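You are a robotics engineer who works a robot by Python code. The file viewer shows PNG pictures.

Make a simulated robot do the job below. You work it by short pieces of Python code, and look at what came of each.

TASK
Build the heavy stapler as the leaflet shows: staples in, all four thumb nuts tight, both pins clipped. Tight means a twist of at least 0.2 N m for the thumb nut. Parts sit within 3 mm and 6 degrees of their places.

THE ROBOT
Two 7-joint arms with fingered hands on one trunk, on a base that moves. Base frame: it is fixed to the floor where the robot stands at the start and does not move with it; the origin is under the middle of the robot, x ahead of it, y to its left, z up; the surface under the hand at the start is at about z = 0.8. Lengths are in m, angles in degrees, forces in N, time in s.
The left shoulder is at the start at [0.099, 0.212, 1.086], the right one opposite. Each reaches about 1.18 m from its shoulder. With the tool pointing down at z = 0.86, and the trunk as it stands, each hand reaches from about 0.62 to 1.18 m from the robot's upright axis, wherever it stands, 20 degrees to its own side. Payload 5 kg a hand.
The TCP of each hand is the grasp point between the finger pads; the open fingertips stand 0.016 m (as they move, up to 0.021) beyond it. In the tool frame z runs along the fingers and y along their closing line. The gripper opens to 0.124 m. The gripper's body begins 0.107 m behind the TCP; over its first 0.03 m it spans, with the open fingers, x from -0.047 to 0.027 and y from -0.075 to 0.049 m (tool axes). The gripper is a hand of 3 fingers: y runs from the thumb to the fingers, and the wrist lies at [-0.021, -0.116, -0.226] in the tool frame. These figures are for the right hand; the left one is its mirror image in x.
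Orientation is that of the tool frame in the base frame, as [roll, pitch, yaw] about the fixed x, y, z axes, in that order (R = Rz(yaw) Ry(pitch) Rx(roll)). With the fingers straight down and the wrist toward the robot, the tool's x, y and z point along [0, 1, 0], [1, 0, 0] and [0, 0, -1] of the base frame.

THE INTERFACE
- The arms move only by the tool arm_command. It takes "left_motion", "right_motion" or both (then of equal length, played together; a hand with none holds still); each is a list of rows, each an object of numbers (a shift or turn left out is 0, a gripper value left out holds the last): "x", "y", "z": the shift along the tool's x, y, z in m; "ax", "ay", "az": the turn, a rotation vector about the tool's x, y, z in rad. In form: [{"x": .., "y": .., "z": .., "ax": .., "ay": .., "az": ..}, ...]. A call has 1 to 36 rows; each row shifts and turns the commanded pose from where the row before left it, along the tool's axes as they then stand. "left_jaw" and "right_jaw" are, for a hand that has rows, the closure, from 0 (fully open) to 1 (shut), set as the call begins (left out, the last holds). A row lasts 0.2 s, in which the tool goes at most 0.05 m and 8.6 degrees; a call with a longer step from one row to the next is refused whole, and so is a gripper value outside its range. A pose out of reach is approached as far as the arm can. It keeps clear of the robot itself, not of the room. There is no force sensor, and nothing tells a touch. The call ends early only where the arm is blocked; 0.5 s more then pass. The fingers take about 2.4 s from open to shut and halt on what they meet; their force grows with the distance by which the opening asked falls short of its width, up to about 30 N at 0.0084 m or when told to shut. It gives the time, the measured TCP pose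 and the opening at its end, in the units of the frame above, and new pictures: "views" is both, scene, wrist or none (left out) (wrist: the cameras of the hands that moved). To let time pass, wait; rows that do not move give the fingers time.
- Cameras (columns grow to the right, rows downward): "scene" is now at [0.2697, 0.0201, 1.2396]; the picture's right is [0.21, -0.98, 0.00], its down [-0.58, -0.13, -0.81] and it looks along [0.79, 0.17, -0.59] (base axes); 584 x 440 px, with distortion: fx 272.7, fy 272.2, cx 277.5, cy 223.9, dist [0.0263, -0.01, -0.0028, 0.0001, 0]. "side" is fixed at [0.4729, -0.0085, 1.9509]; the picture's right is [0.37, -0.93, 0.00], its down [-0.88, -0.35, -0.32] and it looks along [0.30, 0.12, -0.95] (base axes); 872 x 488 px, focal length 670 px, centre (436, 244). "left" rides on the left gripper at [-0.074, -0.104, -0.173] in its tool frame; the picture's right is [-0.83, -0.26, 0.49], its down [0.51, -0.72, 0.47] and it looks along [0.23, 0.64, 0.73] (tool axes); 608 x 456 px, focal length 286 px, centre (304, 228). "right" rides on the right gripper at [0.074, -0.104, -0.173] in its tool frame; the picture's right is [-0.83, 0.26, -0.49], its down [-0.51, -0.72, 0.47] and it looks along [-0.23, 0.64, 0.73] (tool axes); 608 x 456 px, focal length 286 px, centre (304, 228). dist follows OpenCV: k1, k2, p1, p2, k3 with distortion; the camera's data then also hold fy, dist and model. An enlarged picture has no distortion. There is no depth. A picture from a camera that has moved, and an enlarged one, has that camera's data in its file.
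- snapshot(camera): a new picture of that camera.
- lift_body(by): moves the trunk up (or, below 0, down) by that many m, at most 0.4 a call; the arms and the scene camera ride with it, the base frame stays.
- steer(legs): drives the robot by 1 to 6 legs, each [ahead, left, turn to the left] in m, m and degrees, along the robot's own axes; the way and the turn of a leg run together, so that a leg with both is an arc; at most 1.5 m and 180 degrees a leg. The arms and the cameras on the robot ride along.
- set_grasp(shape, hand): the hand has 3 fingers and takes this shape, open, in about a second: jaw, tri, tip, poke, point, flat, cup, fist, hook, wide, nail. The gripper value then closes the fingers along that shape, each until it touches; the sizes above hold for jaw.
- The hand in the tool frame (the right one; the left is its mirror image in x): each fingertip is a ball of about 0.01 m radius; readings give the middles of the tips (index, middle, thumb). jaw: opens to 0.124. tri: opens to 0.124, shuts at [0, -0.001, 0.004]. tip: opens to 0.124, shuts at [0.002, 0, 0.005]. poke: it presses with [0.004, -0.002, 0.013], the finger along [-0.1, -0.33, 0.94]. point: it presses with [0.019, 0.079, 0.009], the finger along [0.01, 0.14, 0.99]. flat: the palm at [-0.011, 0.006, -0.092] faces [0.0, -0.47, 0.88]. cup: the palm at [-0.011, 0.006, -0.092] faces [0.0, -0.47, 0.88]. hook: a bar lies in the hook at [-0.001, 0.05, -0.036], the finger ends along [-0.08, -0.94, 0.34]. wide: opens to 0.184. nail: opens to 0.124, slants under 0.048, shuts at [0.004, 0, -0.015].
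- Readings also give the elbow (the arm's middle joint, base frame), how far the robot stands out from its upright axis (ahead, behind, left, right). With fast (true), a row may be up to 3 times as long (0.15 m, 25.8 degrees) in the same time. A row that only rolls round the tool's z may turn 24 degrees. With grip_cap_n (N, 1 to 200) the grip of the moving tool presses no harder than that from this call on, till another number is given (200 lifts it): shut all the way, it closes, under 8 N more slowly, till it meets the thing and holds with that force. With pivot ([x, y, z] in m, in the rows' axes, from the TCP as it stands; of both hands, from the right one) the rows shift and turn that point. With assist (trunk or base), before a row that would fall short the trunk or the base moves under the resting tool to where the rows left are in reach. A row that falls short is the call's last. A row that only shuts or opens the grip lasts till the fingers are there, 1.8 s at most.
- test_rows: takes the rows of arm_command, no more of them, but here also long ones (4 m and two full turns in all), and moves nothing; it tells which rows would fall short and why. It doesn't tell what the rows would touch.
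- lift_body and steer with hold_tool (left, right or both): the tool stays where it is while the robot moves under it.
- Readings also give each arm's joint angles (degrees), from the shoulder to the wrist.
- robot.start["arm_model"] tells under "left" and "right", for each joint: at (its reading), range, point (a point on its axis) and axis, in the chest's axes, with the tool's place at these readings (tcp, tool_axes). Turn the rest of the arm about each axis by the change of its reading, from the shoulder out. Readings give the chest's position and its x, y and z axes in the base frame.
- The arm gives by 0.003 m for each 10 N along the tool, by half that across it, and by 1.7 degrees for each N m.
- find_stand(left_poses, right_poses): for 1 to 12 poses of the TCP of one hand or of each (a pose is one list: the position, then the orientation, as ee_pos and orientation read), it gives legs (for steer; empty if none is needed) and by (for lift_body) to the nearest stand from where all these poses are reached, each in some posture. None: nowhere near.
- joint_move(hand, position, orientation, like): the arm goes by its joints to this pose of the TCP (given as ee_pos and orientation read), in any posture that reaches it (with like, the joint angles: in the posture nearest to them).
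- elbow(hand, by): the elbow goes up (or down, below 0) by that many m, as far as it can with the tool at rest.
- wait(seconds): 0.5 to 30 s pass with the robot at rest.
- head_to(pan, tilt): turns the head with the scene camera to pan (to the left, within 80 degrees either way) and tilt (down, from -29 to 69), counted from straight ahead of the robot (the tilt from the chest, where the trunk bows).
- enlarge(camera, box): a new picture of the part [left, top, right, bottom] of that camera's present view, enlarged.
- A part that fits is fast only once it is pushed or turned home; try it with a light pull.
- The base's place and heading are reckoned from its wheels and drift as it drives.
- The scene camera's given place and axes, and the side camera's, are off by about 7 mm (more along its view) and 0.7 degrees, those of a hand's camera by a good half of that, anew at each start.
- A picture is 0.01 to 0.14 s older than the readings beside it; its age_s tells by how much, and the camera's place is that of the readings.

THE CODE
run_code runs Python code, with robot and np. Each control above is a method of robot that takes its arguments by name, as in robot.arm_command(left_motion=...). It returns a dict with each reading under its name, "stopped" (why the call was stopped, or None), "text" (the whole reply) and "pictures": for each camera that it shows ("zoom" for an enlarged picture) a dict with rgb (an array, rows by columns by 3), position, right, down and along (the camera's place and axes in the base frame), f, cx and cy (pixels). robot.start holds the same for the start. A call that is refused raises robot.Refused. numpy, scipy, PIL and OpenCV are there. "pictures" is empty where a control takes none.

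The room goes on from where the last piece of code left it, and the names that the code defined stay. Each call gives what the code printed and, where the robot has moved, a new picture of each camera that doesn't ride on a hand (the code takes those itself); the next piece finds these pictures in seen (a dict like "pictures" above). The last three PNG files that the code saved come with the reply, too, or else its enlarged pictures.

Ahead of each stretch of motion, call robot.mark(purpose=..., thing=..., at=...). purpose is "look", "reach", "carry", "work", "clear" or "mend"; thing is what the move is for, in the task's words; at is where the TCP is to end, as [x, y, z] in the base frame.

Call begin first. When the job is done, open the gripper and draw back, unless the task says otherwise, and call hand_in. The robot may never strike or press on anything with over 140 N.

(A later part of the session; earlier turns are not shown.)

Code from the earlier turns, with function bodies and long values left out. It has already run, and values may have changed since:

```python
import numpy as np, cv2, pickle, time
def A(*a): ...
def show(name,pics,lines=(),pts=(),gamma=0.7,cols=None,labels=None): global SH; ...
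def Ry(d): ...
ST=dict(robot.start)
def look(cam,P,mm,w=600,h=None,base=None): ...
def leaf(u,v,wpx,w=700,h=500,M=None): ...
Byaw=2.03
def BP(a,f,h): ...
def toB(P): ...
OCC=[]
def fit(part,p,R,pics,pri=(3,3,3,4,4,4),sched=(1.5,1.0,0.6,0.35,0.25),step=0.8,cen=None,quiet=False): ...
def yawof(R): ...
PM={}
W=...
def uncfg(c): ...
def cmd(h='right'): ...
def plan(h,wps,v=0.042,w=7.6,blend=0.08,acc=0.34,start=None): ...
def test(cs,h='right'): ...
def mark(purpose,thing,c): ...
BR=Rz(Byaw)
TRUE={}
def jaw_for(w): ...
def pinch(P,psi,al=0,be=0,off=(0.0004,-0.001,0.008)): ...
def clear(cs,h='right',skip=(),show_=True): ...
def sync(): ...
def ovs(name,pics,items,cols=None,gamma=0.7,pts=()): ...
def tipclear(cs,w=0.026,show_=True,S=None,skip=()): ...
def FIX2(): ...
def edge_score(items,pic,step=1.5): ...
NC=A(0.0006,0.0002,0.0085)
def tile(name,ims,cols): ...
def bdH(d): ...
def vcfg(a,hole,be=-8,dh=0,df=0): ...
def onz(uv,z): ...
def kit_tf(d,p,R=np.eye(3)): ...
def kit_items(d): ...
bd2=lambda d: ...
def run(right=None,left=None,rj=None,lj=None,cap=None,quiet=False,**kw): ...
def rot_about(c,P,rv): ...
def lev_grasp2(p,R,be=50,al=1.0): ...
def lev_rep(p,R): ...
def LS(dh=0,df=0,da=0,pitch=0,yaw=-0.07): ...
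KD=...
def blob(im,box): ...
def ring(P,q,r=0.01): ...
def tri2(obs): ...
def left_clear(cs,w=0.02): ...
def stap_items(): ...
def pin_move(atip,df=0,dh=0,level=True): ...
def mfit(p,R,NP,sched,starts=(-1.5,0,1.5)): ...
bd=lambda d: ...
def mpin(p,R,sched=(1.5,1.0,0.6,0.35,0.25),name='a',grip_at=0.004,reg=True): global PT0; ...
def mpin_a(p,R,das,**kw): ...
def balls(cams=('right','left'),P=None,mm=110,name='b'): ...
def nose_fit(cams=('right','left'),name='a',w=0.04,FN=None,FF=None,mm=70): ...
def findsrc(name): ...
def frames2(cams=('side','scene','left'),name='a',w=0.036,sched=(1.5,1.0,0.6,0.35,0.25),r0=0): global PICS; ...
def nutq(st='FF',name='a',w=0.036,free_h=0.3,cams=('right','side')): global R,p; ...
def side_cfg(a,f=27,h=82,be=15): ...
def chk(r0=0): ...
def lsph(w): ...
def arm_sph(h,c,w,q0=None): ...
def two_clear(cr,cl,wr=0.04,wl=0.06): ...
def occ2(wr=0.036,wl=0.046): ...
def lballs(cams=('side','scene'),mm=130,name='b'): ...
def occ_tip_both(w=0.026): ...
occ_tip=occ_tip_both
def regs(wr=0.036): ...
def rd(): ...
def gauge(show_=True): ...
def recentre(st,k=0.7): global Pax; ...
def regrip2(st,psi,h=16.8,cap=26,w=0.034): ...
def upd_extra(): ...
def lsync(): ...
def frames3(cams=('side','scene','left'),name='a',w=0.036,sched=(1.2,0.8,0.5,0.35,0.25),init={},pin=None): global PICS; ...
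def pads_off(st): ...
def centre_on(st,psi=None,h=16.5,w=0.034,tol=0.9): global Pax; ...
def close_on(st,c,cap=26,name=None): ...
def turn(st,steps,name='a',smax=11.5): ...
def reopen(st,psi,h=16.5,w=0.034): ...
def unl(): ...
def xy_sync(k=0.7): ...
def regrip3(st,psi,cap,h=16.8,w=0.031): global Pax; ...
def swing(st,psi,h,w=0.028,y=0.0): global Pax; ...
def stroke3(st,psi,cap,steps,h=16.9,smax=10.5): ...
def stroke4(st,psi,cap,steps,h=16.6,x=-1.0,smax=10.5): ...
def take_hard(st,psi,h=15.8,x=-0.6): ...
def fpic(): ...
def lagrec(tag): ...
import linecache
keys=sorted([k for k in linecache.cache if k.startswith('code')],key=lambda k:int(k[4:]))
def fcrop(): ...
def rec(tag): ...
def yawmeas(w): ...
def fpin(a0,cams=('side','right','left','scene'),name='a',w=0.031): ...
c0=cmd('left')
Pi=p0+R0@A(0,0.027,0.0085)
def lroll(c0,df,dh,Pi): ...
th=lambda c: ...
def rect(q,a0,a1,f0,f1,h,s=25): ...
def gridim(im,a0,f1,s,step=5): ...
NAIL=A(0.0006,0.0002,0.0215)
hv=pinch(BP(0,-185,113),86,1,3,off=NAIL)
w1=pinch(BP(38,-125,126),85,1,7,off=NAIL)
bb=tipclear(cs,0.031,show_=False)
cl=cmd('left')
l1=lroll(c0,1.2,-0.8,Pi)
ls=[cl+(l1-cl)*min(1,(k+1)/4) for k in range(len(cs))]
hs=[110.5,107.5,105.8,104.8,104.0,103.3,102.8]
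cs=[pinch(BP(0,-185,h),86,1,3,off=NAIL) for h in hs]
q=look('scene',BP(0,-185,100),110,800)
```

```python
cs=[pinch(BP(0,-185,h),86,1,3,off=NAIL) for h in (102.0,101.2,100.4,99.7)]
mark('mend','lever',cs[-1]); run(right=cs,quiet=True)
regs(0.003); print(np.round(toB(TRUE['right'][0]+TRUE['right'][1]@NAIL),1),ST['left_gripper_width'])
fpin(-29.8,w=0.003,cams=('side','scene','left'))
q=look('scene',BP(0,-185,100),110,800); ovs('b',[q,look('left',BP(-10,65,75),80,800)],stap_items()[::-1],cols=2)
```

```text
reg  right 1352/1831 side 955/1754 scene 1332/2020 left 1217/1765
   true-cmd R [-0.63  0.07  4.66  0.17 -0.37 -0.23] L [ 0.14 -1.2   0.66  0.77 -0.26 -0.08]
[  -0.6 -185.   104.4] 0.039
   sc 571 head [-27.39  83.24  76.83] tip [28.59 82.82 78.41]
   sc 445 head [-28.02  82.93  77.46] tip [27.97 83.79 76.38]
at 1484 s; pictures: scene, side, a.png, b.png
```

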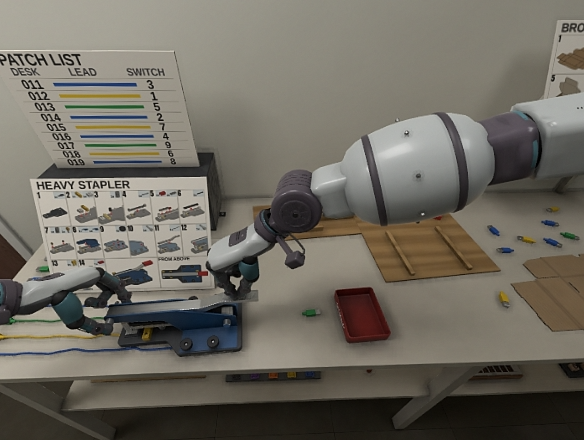

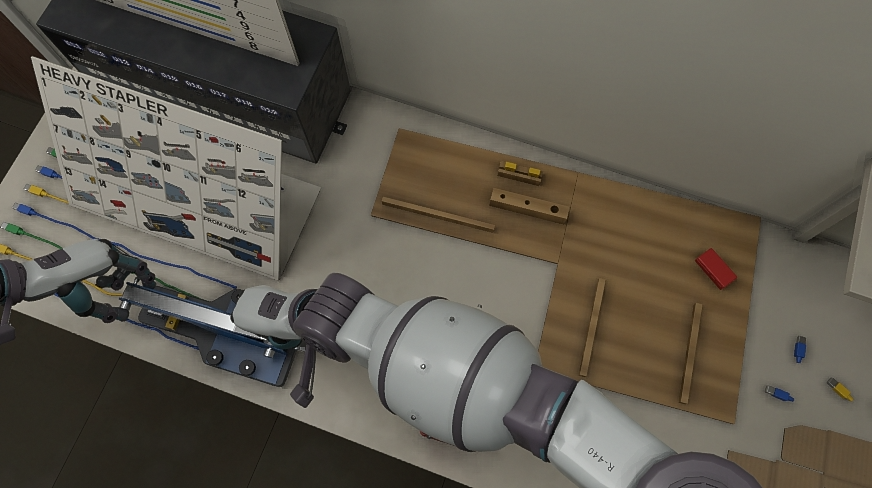

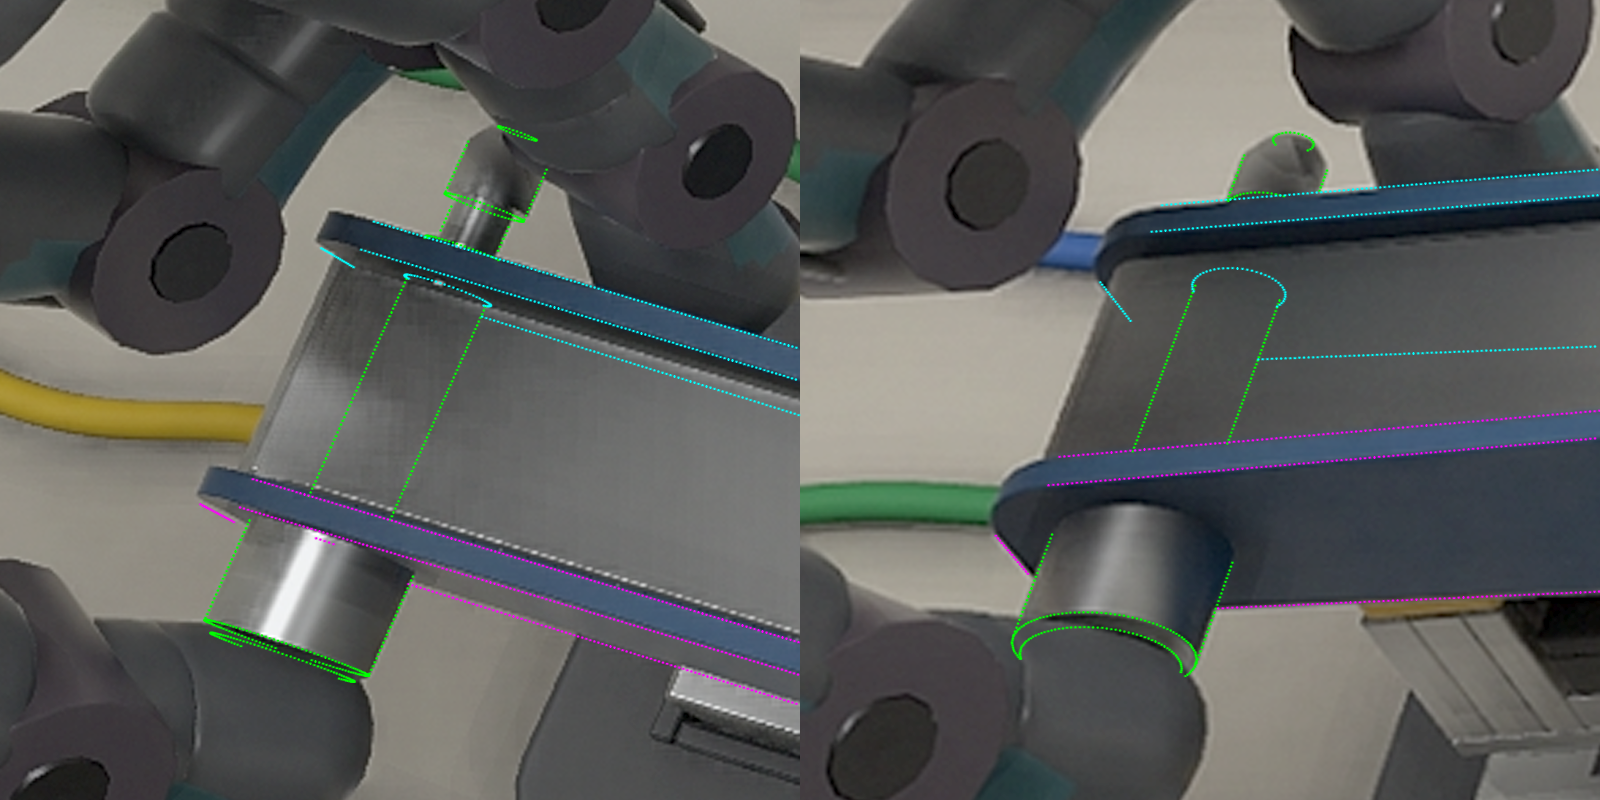

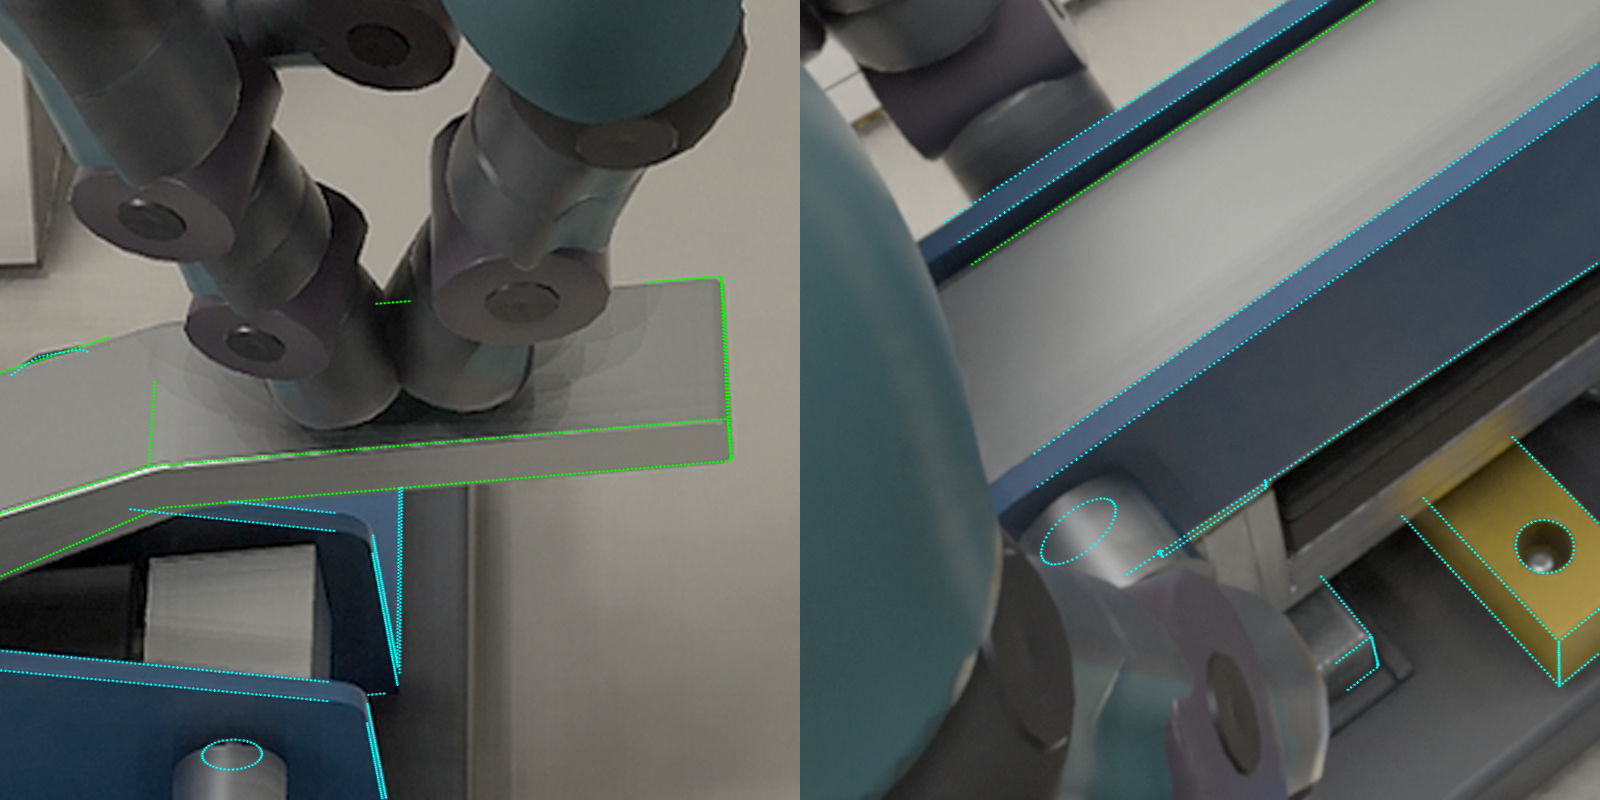

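```python
def rpin(a0,cams=('side','right','scene'),name='a',w=0.003,das=(-1.5,-0.5,0.5)):
    occ_tip(w); OCC[:]=[(c,r*(0.85 if r<0.0108 else 1)) for c,r in OCC]; o0=list(OCC); f0,h0=-155,34.5
    OCC.extend([(BP(a,f0,h0),0.0058) for a in np.arange(-11,11,3.)])
    NP=[look(c,BP(0,f0,h0),80,800) for c in cams]; out=[]
    for da in das:
        R0=BR@Ry(90); p0=BP(a0+da,f0,h0)
        p1,R1=fit(PM['pin'],p0,R0,NP,pri=(1.0,.4,.4,0.01,1,1),sched=(0.8,0.5,0.3,0.2),cen=(0,0,28),step=0.4,quiet=True)
        out.append((sum(float(edge_score([(PM['pin'],p1,R1)],q,0.5)[0]) for q in NP),p1,R1))
    OCC[:]=o0; out.sort(key=lambda x:-x[0])
    for sc,p1,R1 in out[:2]: print('   sc %.0f'%sc,'head',np.round(toB(p1),2),'tip',np.round(toB(p1+R1@A(0,0,0.056)),2))
    W['pin2']=out[0][1:]
    if name: ovs(name,NP,[(PM['pin'],*W['pin2'])]+FIX2()[:2],cols=len(NP))
rpin(-27.5)
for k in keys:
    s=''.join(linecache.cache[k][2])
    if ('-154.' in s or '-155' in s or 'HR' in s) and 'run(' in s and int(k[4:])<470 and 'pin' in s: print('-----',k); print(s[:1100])
```

```text
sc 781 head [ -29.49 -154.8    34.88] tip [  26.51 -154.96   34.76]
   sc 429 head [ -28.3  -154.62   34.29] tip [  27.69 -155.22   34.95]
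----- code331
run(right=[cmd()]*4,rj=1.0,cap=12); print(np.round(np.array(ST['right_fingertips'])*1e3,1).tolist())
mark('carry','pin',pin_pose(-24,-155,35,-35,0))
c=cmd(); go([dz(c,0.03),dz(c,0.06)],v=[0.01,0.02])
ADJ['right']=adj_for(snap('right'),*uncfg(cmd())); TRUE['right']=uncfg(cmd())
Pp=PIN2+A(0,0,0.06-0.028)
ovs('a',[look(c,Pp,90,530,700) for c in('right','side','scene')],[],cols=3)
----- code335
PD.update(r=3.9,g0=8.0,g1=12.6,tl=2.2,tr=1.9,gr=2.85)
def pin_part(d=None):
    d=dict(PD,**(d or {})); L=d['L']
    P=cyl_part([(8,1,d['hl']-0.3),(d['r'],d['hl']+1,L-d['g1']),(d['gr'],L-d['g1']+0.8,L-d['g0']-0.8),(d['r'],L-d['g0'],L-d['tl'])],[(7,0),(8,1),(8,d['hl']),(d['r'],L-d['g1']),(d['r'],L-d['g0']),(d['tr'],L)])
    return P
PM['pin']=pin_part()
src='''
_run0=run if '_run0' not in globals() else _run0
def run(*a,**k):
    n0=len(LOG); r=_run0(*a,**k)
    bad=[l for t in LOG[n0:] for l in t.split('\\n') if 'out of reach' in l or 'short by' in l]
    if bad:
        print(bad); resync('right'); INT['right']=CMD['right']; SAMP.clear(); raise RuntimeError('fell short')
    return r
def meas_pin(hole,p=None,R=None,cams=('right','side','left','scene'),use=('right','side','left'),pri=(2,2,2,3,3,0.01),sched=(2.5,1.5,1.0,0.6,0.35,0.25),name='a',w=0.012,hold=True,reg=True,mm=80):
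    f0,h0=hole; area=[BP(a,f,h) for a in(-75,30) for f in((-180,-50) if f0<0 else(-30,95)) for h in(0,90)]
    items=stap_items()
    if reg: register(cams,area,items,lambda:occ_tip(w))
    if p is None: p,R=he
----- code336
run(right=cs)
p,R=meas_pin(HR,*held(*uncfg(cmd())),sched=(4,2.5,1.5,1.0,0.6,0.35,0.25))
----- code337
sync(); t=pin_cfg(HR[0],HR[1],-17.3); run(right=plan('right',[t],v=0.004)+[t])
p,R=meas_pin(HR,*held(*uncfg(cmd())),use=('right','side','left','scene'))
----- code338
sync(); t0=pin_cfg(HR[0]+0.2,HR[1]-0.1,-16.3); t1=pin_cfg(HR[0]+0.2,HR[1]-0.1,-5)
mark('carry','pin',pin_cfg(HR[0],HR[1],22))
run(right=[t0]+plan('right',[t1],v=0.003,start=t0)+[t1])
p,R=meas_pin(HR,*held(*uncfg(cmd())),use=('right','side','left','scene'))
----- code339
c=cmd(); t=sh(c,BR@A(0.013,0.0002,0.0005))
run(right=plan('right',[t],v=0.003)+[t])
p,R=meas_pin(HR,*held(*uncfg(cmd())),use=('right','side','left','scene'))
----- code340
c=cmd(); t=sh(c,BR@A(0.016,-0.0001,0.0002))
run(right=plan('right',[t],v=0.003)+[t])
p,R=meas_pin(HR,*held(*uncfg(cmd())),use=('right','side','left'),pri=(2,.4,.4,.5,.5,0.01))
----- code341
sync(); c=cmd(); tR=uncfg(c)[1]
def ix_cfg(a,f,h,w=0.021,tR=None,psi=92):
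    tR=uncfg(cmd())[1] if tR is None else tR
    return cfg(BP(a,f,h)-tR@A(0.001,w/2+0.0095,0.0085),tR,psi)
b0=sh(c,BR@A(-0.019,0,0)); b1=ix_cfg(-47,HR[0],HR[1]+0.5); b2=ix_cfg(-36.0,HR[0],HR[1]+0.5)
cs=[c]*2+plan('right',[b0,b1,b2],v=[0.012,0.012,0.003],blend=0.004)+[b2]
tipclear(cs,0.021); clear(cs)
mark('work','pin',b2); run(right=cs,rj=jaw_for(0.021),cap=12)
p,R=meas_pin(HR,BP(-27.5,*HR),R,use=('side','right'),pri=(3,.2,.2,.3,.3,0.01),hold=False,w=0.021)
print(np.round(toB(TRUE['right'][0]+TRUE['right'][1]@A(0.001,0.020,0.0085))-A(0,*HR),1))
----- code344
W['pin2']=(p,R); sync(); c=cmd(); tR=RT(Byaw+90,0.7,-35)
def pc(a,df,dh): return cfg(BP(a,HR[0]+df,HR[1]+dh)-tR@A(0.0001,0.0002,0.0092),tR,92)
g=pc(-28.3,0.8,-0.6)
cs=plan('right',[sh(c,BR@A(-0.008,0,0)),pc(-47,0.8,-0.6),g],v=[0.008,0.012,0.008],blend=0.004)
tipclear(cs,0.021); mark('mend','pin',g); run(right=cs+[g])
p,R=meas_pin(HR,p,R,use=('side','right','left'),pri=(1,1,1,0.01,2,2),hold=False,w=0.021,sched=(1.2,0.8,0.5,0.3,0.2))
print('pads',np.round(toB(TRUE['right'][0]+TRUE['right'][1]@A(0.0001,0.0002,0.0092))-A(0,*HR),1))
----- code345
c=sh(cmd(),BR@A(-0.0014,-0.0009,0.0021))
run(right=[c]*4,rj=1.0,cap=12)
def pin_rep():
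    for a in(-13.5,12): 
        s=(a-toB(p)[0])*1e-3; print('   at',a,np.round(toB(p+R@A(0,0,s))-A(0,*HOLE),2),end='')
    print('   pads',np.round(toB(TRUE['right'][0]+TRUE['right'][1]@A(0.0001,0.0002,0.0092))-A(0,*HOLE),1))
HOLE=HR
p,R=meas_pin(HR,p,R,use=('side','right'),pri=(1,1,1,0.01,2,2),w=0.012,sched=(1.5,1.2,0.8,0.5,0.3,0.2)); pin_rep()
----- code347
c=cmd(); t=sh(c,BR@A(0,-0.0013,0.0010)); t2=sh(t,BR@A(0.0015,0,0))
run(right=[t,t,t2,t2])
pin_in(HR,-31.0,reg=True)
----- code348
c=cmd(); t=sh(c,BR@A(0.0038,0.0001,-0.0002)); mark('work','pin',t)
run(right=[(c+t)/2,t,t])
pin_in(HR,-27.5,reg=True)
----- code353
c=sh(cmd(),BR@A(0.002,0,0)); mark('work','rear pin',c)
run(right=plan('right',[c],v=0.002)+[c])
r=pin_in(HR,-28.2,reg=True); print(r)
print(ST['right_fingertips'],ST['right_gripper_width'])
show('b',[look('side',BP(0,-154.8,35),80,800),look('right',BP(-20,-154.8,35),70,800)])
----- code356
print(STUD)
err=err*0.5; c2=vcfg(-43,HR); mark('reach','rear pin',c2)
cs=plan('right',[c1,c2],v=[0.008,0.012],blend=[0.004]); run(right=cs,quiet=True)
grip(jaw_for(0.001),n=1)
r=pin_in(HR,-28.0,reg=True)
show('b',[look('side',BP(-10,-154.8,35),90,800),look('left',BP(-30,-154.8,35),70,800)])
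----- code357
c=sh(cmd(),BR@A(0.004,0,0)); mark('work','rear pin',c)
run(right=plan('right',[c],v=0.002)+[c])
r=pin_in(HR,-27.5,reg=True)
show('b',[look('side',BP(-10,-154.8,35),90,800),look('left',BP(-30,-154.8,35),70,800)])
at 1484 s; pictures: none, as the robot has not moved
```

```python
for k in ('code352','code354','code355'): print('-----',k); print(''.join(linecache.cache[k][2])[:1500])
print(findsrc('vcfg'))
KI=kit_items(KD); print([(np.round(k[1],4),round(yawof(k[2]),1)) for k in KI]); print(findsrc('locH')); print(findsrc('kit_items'))
c1_=KI[3][1]; c2_=KI[4][1]
show('a',[look('side',(c1_+c2_)/2,110,900),look('scene',(c1_+c2_)/2,110,900)])
tile('b',[leaf(145,850,260,900,800),leaf(363,850,260,900,800)],2)
```

```text
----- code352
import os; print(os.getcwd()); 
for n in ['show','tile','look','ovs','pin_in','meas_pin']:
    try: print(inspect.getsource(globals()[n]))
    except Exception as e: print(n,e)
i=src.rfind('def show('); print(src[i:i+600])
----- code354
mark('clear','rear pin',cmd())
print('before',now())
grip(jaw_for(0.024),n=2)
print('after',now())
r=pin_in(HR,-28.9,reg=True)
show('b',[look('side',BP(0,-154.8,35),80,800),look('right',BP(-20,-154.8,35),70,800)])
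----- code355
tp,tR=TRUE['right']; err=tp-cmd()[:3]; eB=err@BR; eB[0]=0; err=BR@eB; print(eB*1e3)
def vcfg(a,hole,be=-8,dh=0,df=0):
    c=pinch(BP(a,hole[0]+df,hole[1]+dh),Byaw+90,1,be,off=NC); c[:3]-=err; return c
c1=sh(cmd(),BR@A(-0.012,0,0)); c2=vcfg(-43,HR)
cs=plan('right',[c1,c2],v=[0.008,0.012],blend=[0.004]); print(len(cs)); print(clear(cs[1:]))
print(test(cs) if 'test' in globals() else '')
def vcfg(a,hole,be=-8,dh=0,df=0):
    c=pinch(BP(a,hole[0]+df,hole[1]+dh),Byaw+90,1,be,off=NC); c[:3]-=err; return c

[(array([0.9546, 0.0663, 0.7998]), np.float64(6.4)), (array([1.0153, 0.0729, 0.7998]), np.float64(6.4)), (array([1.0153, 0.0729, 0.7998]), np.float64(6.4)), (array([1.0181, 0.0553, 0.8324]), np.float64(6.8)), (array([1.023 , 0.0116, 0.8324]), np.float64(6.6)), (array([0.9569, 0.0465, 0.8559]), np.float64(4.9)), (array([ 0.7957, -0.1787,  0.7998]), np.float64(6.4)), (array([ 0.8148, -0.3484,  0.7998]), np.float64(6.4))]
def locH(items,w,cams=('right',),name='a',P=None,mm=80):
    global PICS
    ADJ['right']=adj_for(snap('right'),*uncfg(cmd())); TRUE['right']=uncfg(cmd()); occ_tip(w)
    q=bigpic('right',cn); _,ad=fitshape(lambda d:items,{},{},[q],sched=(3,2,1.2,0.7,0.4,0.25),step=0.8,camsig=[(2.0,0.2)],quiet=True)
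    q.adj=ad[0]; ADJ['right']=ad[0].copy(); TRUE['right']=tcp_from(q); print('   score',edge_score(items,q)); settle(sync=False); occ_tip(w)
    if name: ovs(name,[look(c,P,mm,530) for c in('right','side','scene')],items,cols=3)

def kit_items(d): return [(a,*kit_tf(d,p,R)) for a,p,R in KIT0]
at 1484 s; pictures: a.png, b.png
```

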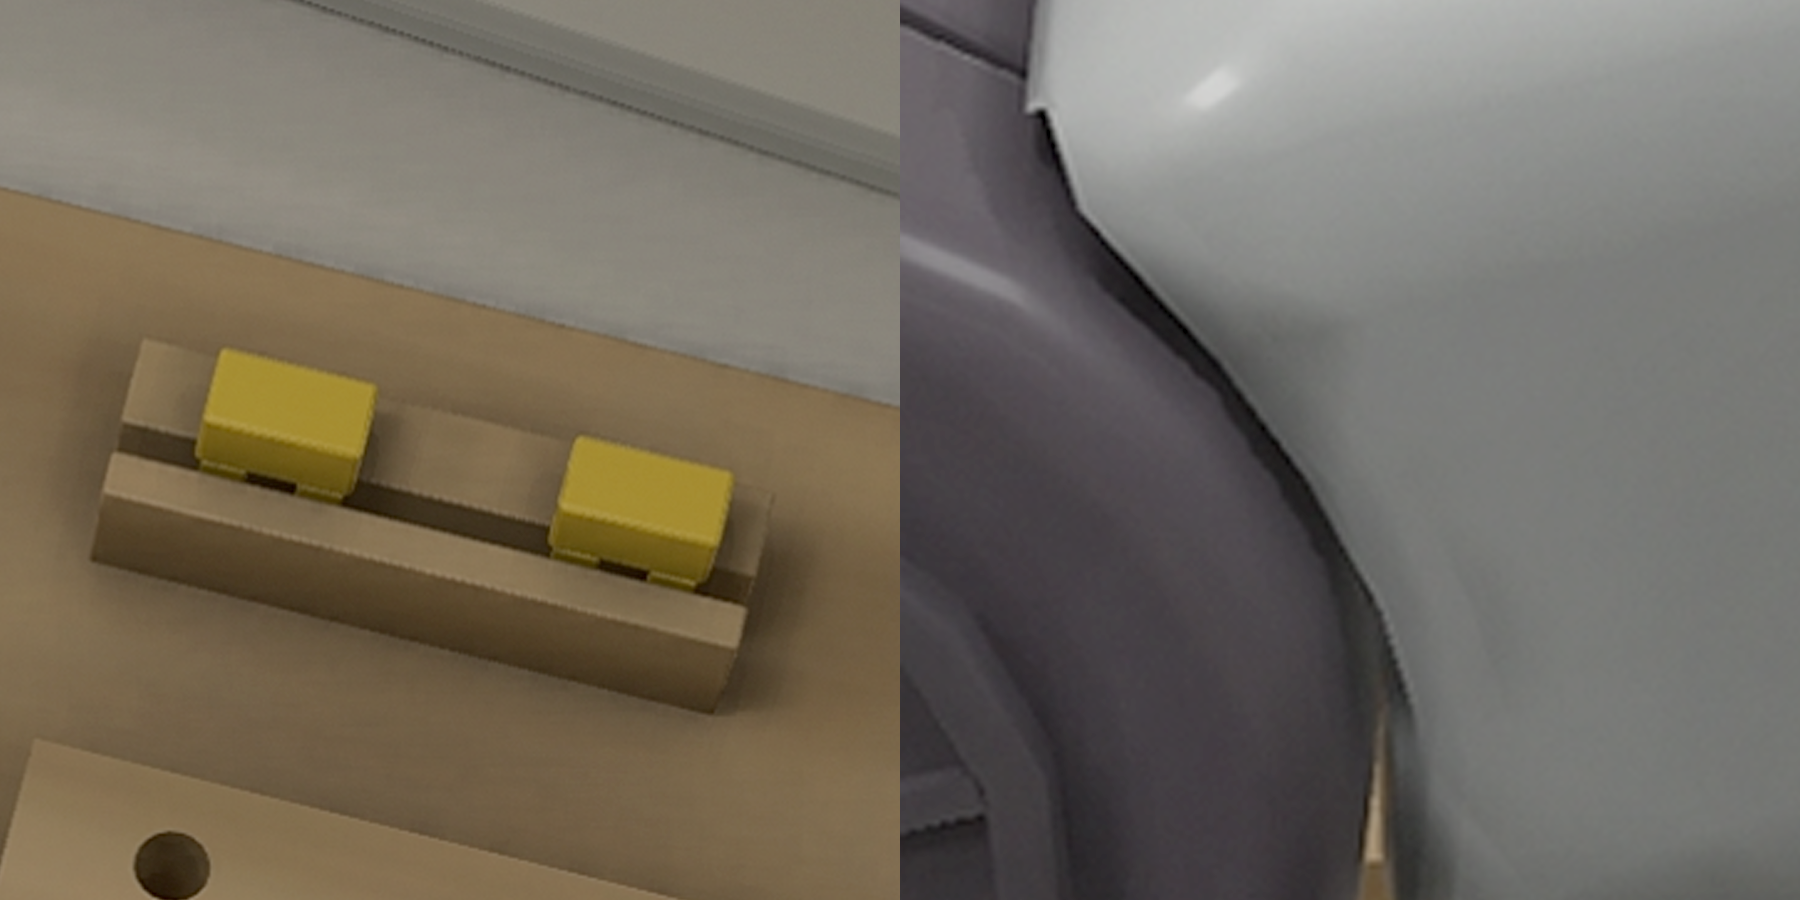

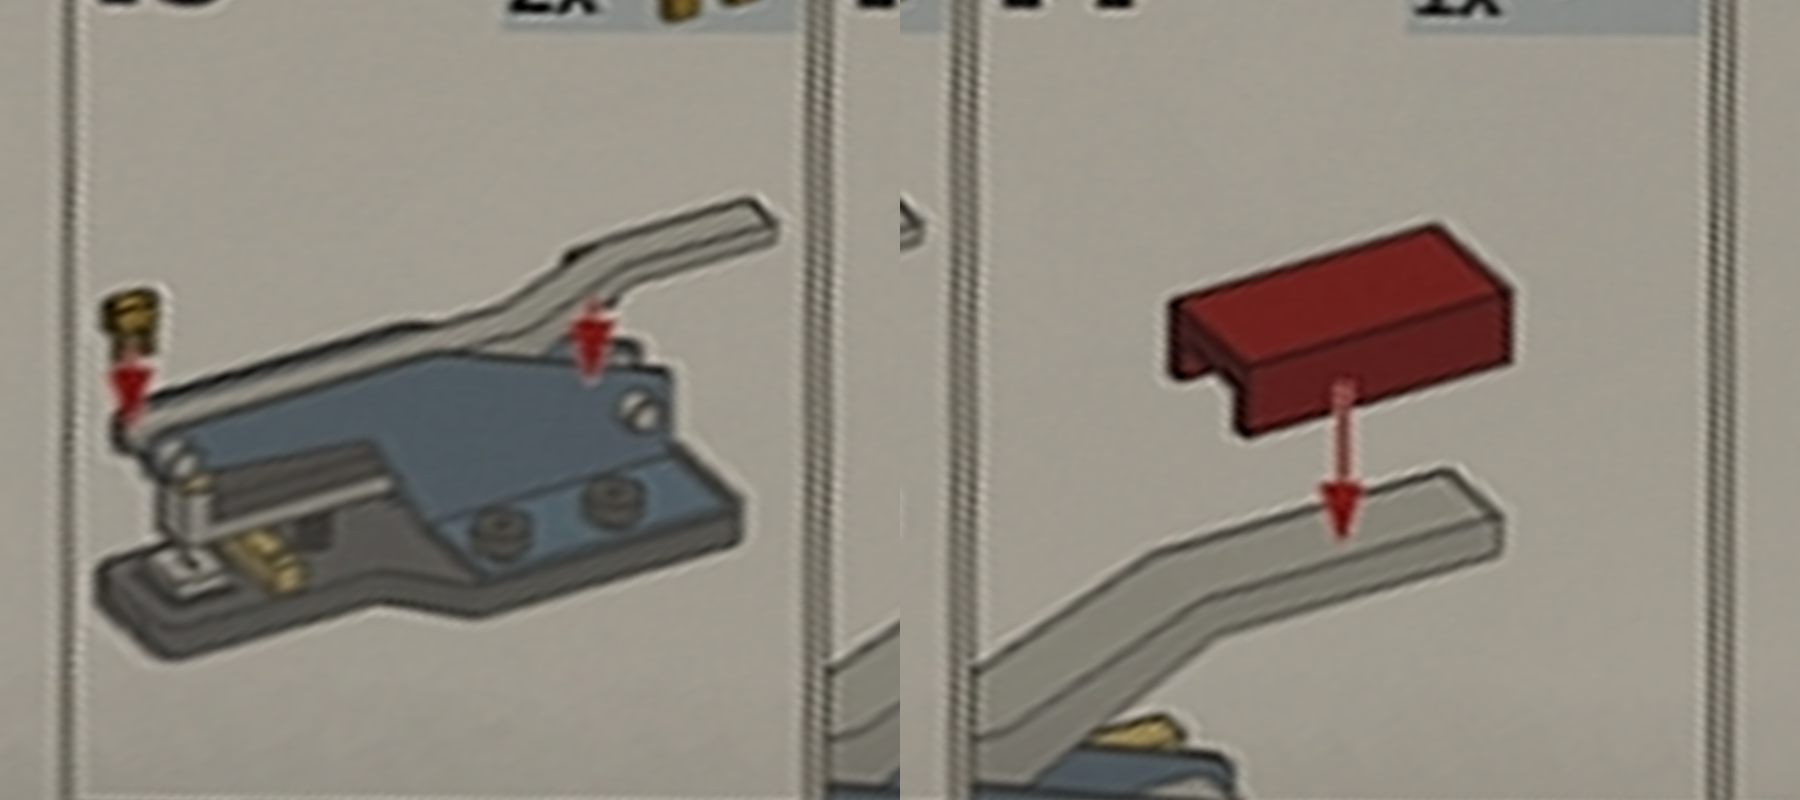

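View /workdir/runs/start0/b.png

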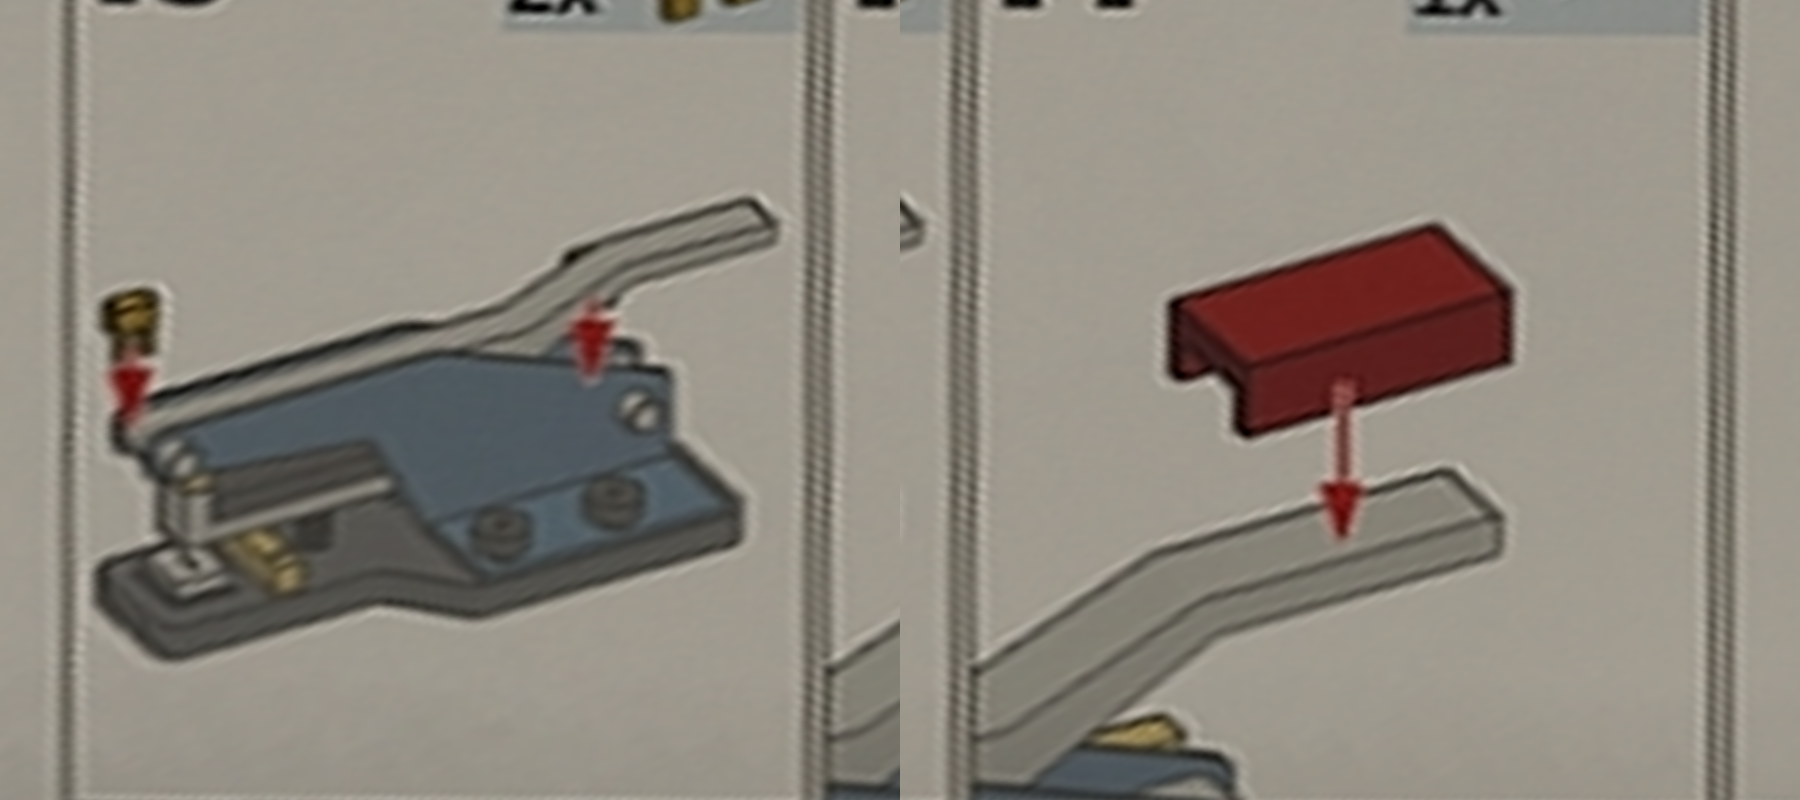

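```python
HR=(-154.8,35.0); err=np.zeros(3)
c_=cmd(); up=pinch(BP(-6,-183,113),87,1,2,off=NAIL); w1=pinch(BP(-46,-166,108),Byaw+90,1,-6,off=NAIL); w2=vcfg(-50,HR,dh=8); c2=vcfg(-46,HR)
cs=plan('right',[up,w1,w2,c2],v=[0.01,0.025,0.025,0.008],blend=[0.008,0.02,0.006])+[c2]
bb=tipclear(cs[2:],0.003,show_=False); print({k:v for k,v in bb.items() if v[0]<30},len(cs),two_clear(cs,[cmd('left')],0.01,0.045)); print(test(cs,'right')['text'][:80]); print(clear(cs[2:]))
for c in cs: print(np.round(toB(uncfg(c)[0]+uncfg(c)[1]@NAIL),1),np.round(c[3:],1))
```

```text
{'plates': (14.8, 'mi pip', 6), 'flange': (21.1, 'ix tip', 6), 'nutB': (8.9, 'ix tip', 6), 'lever': (16.2, 'mi pip', 7), 'handle': (10.2, 'ix tip', 0), 'pin2': (7.5, 'th tip', 7), 'pin2h': (5.2, 'th tip', 7)} 10 (0.163, 'mi pip', 'ix dip', 8)
10 rows: every row is in reach
right fingertips at the last pose, as now bent (base frame): [[0.514, 0.312, 0.852], [0.52, 0.303, 0.929], [0.519, 0.297, 0.854]]
every row is in reach
right fingertips at the last pose, as now bent (base frame
   clear {'magazine': (0.022, 'tip', 6), 'frameFseat': (0.035, 'tip', 0), 'lever': (0.006, 'tip', 0), 'frameNseat': (0.016, 'hand6', 6)} q [ 118   28 -119  123   61  -28   11] ikerr 0.0
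{'leaflet': (0.151, 'tip', 6), 'wall': (0.459, 'hand0', 0), 'switch': (0.334, 'hand3', 0), 'table': (0.084, 'hand7', 7), 'tray': (0.218, 'hand5', 7), 'magazine': (0.022, 'tip', 6), 'frameFseat': (0.035, 'tip', 0), 'lever': (0.006, 'tip', 0), 'riserF': (0.36, 'fore', 6), 'riserR': (0.443, 'elbow', 6), 'frameNseat': (0.016, 'hand6', 6)}
[  -2.6 -184.1  105.4] [86.4  1.   2.6]
[  -8.6 -181.9  112.2] [87.5  1.   1.5]
[ -22.4 -176.2  110.9] [90.3  1.  -1.3]
[ -41.4 -167.6  105.6] [94.   1.  -5.1]
[ -46.7 -162.3   82.8] [95.   1.  -6.6]
[ -47.4 -158.7   58.3] [95.   1.  -7.3]
[ -48.  -155.6   36.9] [95.   1.  -7.8]
[ -46.7 -154.6   27.2] [95.  1. -8.]
[ -44.2 -154.6   22.1] [95.  1. -8.]
[ -44.2 -154.6   22.1] [95.  1. -8.]
at 1484 s; pictures: scene, side
```

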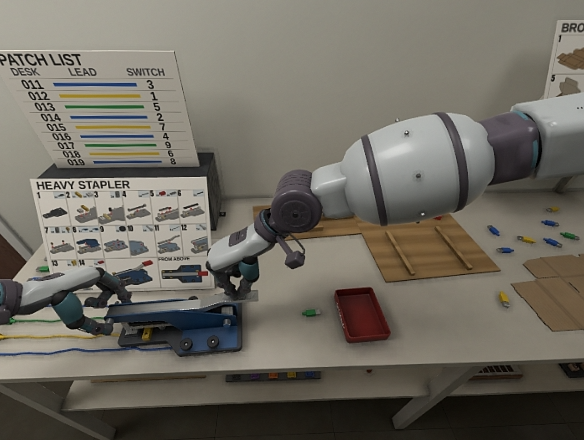

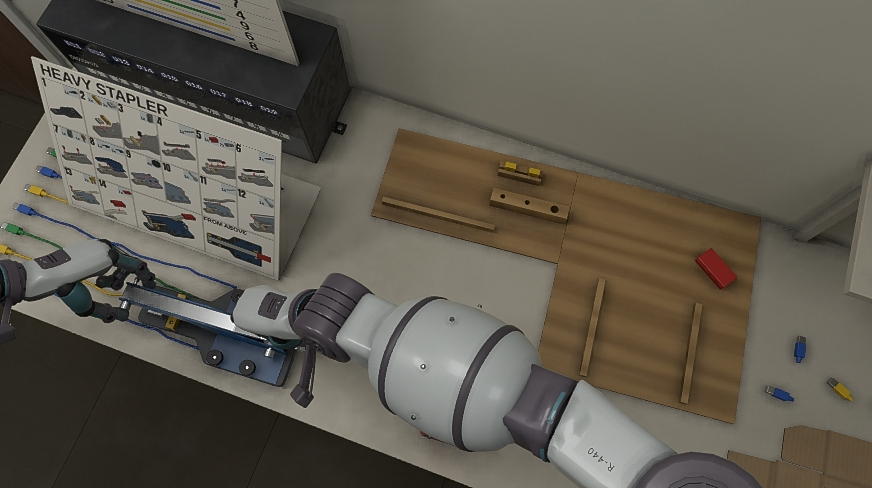

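```python
r0=pinch(BP(0,-185,105.5),86,1,3,off=NAIL)
cs=[r0]+plan('right',[up,w1,w2,c2],v=[0.01,0.025,0.02,0.006],blend=[0.008,0.02,0.006],start=r0)+[c2]
mark('mend','rear pin',c2); run(right=cs)
regs(0.003); print('pads',np.round(toB(TRUE['right'][0]+TRUE['right'][1]@NC)-A(0,*HR),1)); rpin(-29.5,cams=('side','right','left'))
```

```text
right at [0.5232 0.3047 0.8542] [95.   0.6 -7.8] err mm/deg [ 0.3 -1.6 -0.1  0.  -0.4  0.2] w 0.0000 q [ 117   28 -119  123   61  -29   10] elb [ 0.53 -0.22  1.27] t 1487.2
   reg  right 581/923 side 850/1666 scene 961/1359 left 1043/1567
   true-cmd R [-1.44 -0.36  1.51  0.06 -0.32  0.28] L [ 0.53 -0.67  1.82  0.61  0.25  0.12]
pads [-47.5  -0.3   1.5]
   sc 169 head [ -29.26 -154.63   34.26] tip [  26.73 -154.97   34.51]
   sc 165 head [ -29.27 -154.63   34.24] tip [  26.72 -155.06   34.76]
at 1487 s; pictures: scene, side
```

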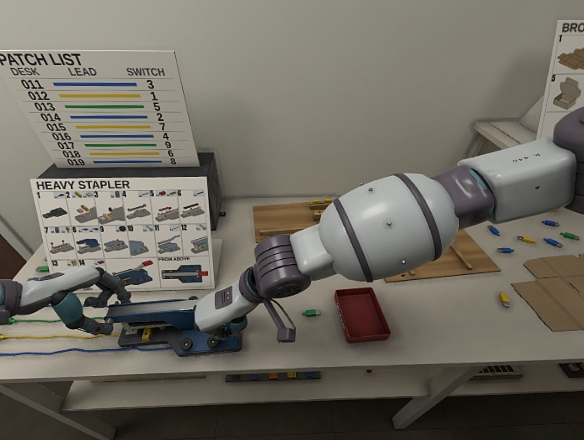

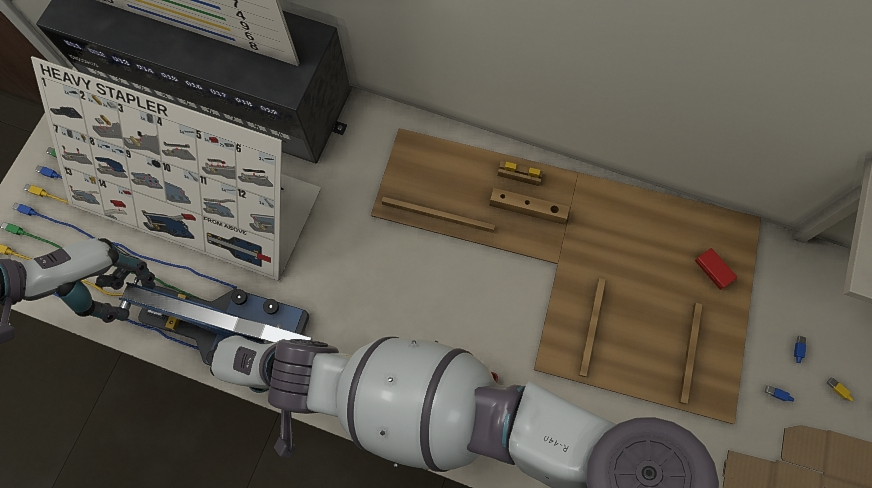

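View /workdir/runs/start0/a.png

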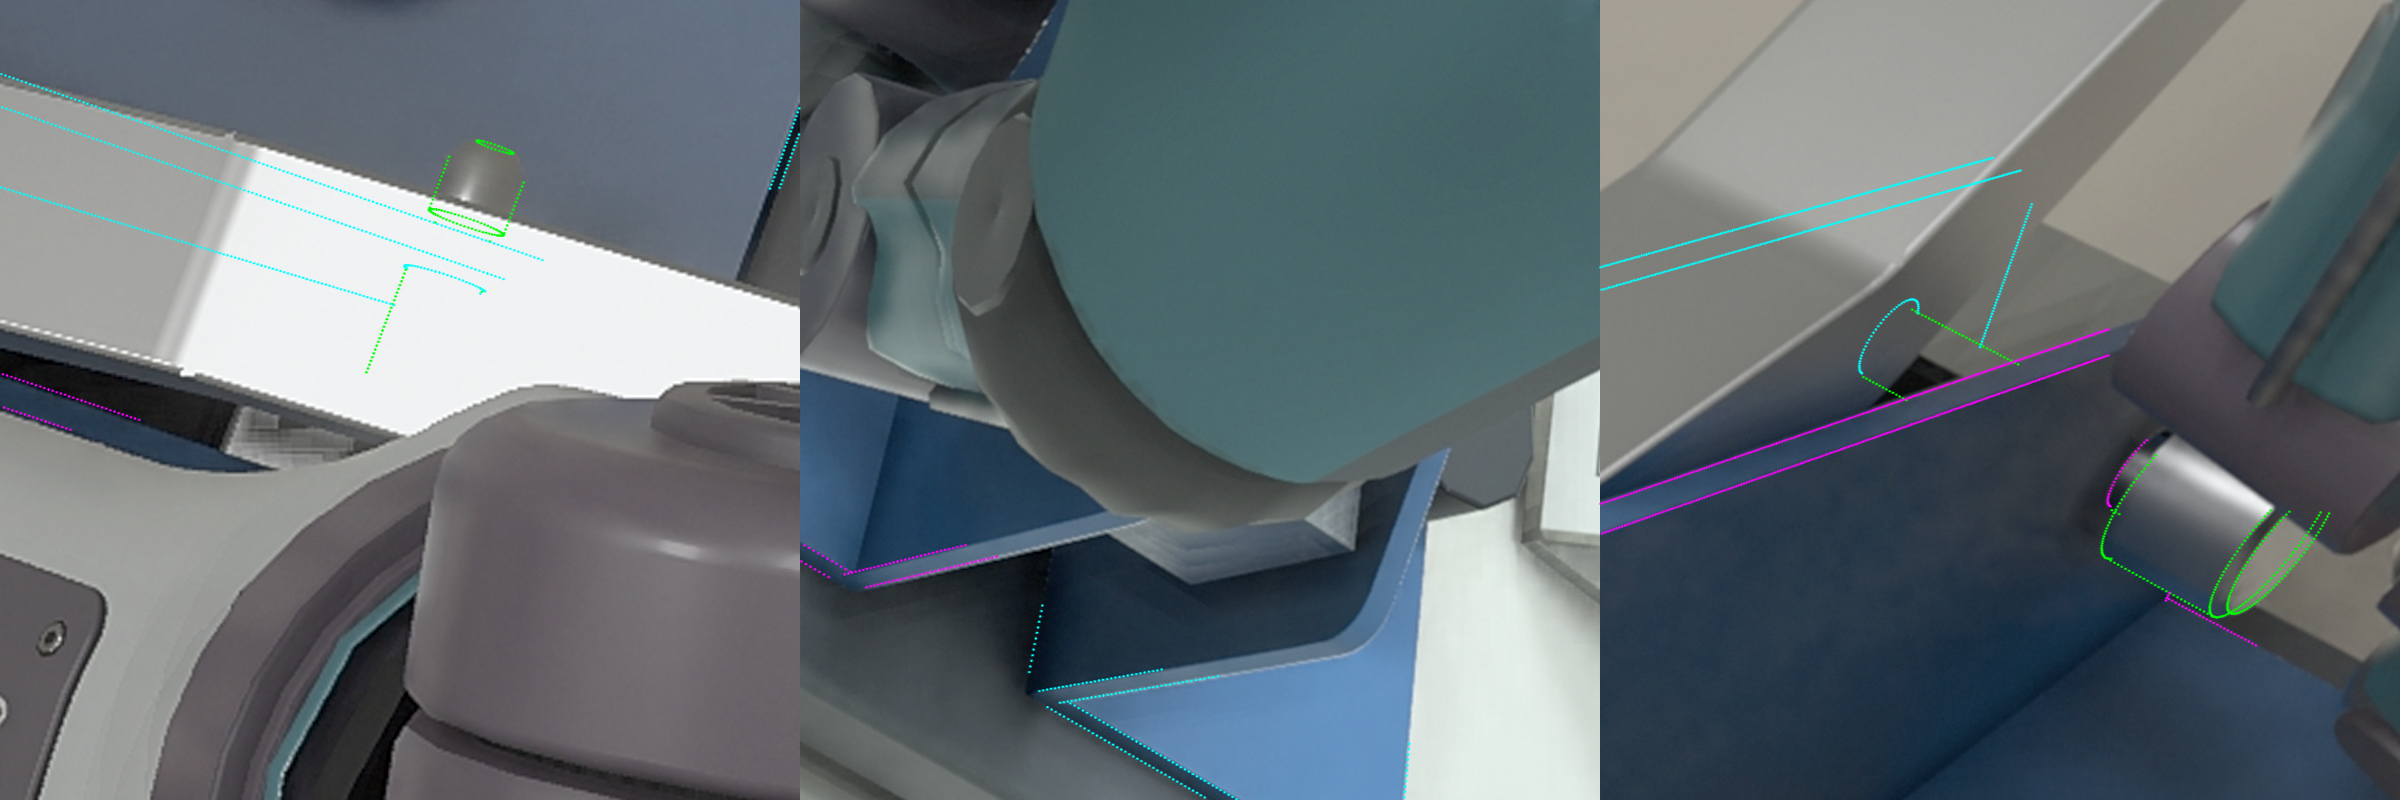

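```python
show('c',[look('right',BP(-25,-154.8,35),70,700),look('left',BP(-25,-154.8,35),80,700),look('side',BP(15,-154.8,35),60,700)])
```

```text
at 1487 s; pictures: none, as the robot has not moved
```

```python
sync(); cs=[vcfg(a,HR) for a in(-44,-41,-39,-37.6,-36.6)]
mark('mend','rear pin',cs[-1]); run(right=cs,quiet=True)
regs(0.003); print('pads',np.round(toB(TRUE['right'][0]+TRUE['right'][1]@NC)-A(0,*HR),1)); rpin(-27.5,cams=('side','left'),name='d'); fpin(-27.5,w=0.003,cams=('side','scene','left'),name=None)
```

```text
reg  right 632/1060 side 812/1498 scene 962/1367 left 1020/1471
   true-cmd R [-1.11  0.08 -0.68  0.06  0.16 -0.26] L [ 0.33 -0.81  1.66  0.55  0.19  0.17]
pads [-37.7   0.2  -0.7]
   sc 117 head [ -26.81 -154.79   34.21] tip [  29.18 -154.63   34.78]
   sc 95 head [ -27.62 -154.69   34.23] tip [  28.37 -154.69   34.9 ]
   sc 538 head [-27.19  83.55  77.46] tip [28.8  83.13 78.48]
   sc 533 head [-26.67  83.97  76.69] tip [29.31 83.33 78.1 ]
at 1489 s; pictures: scene, side, d.png
```

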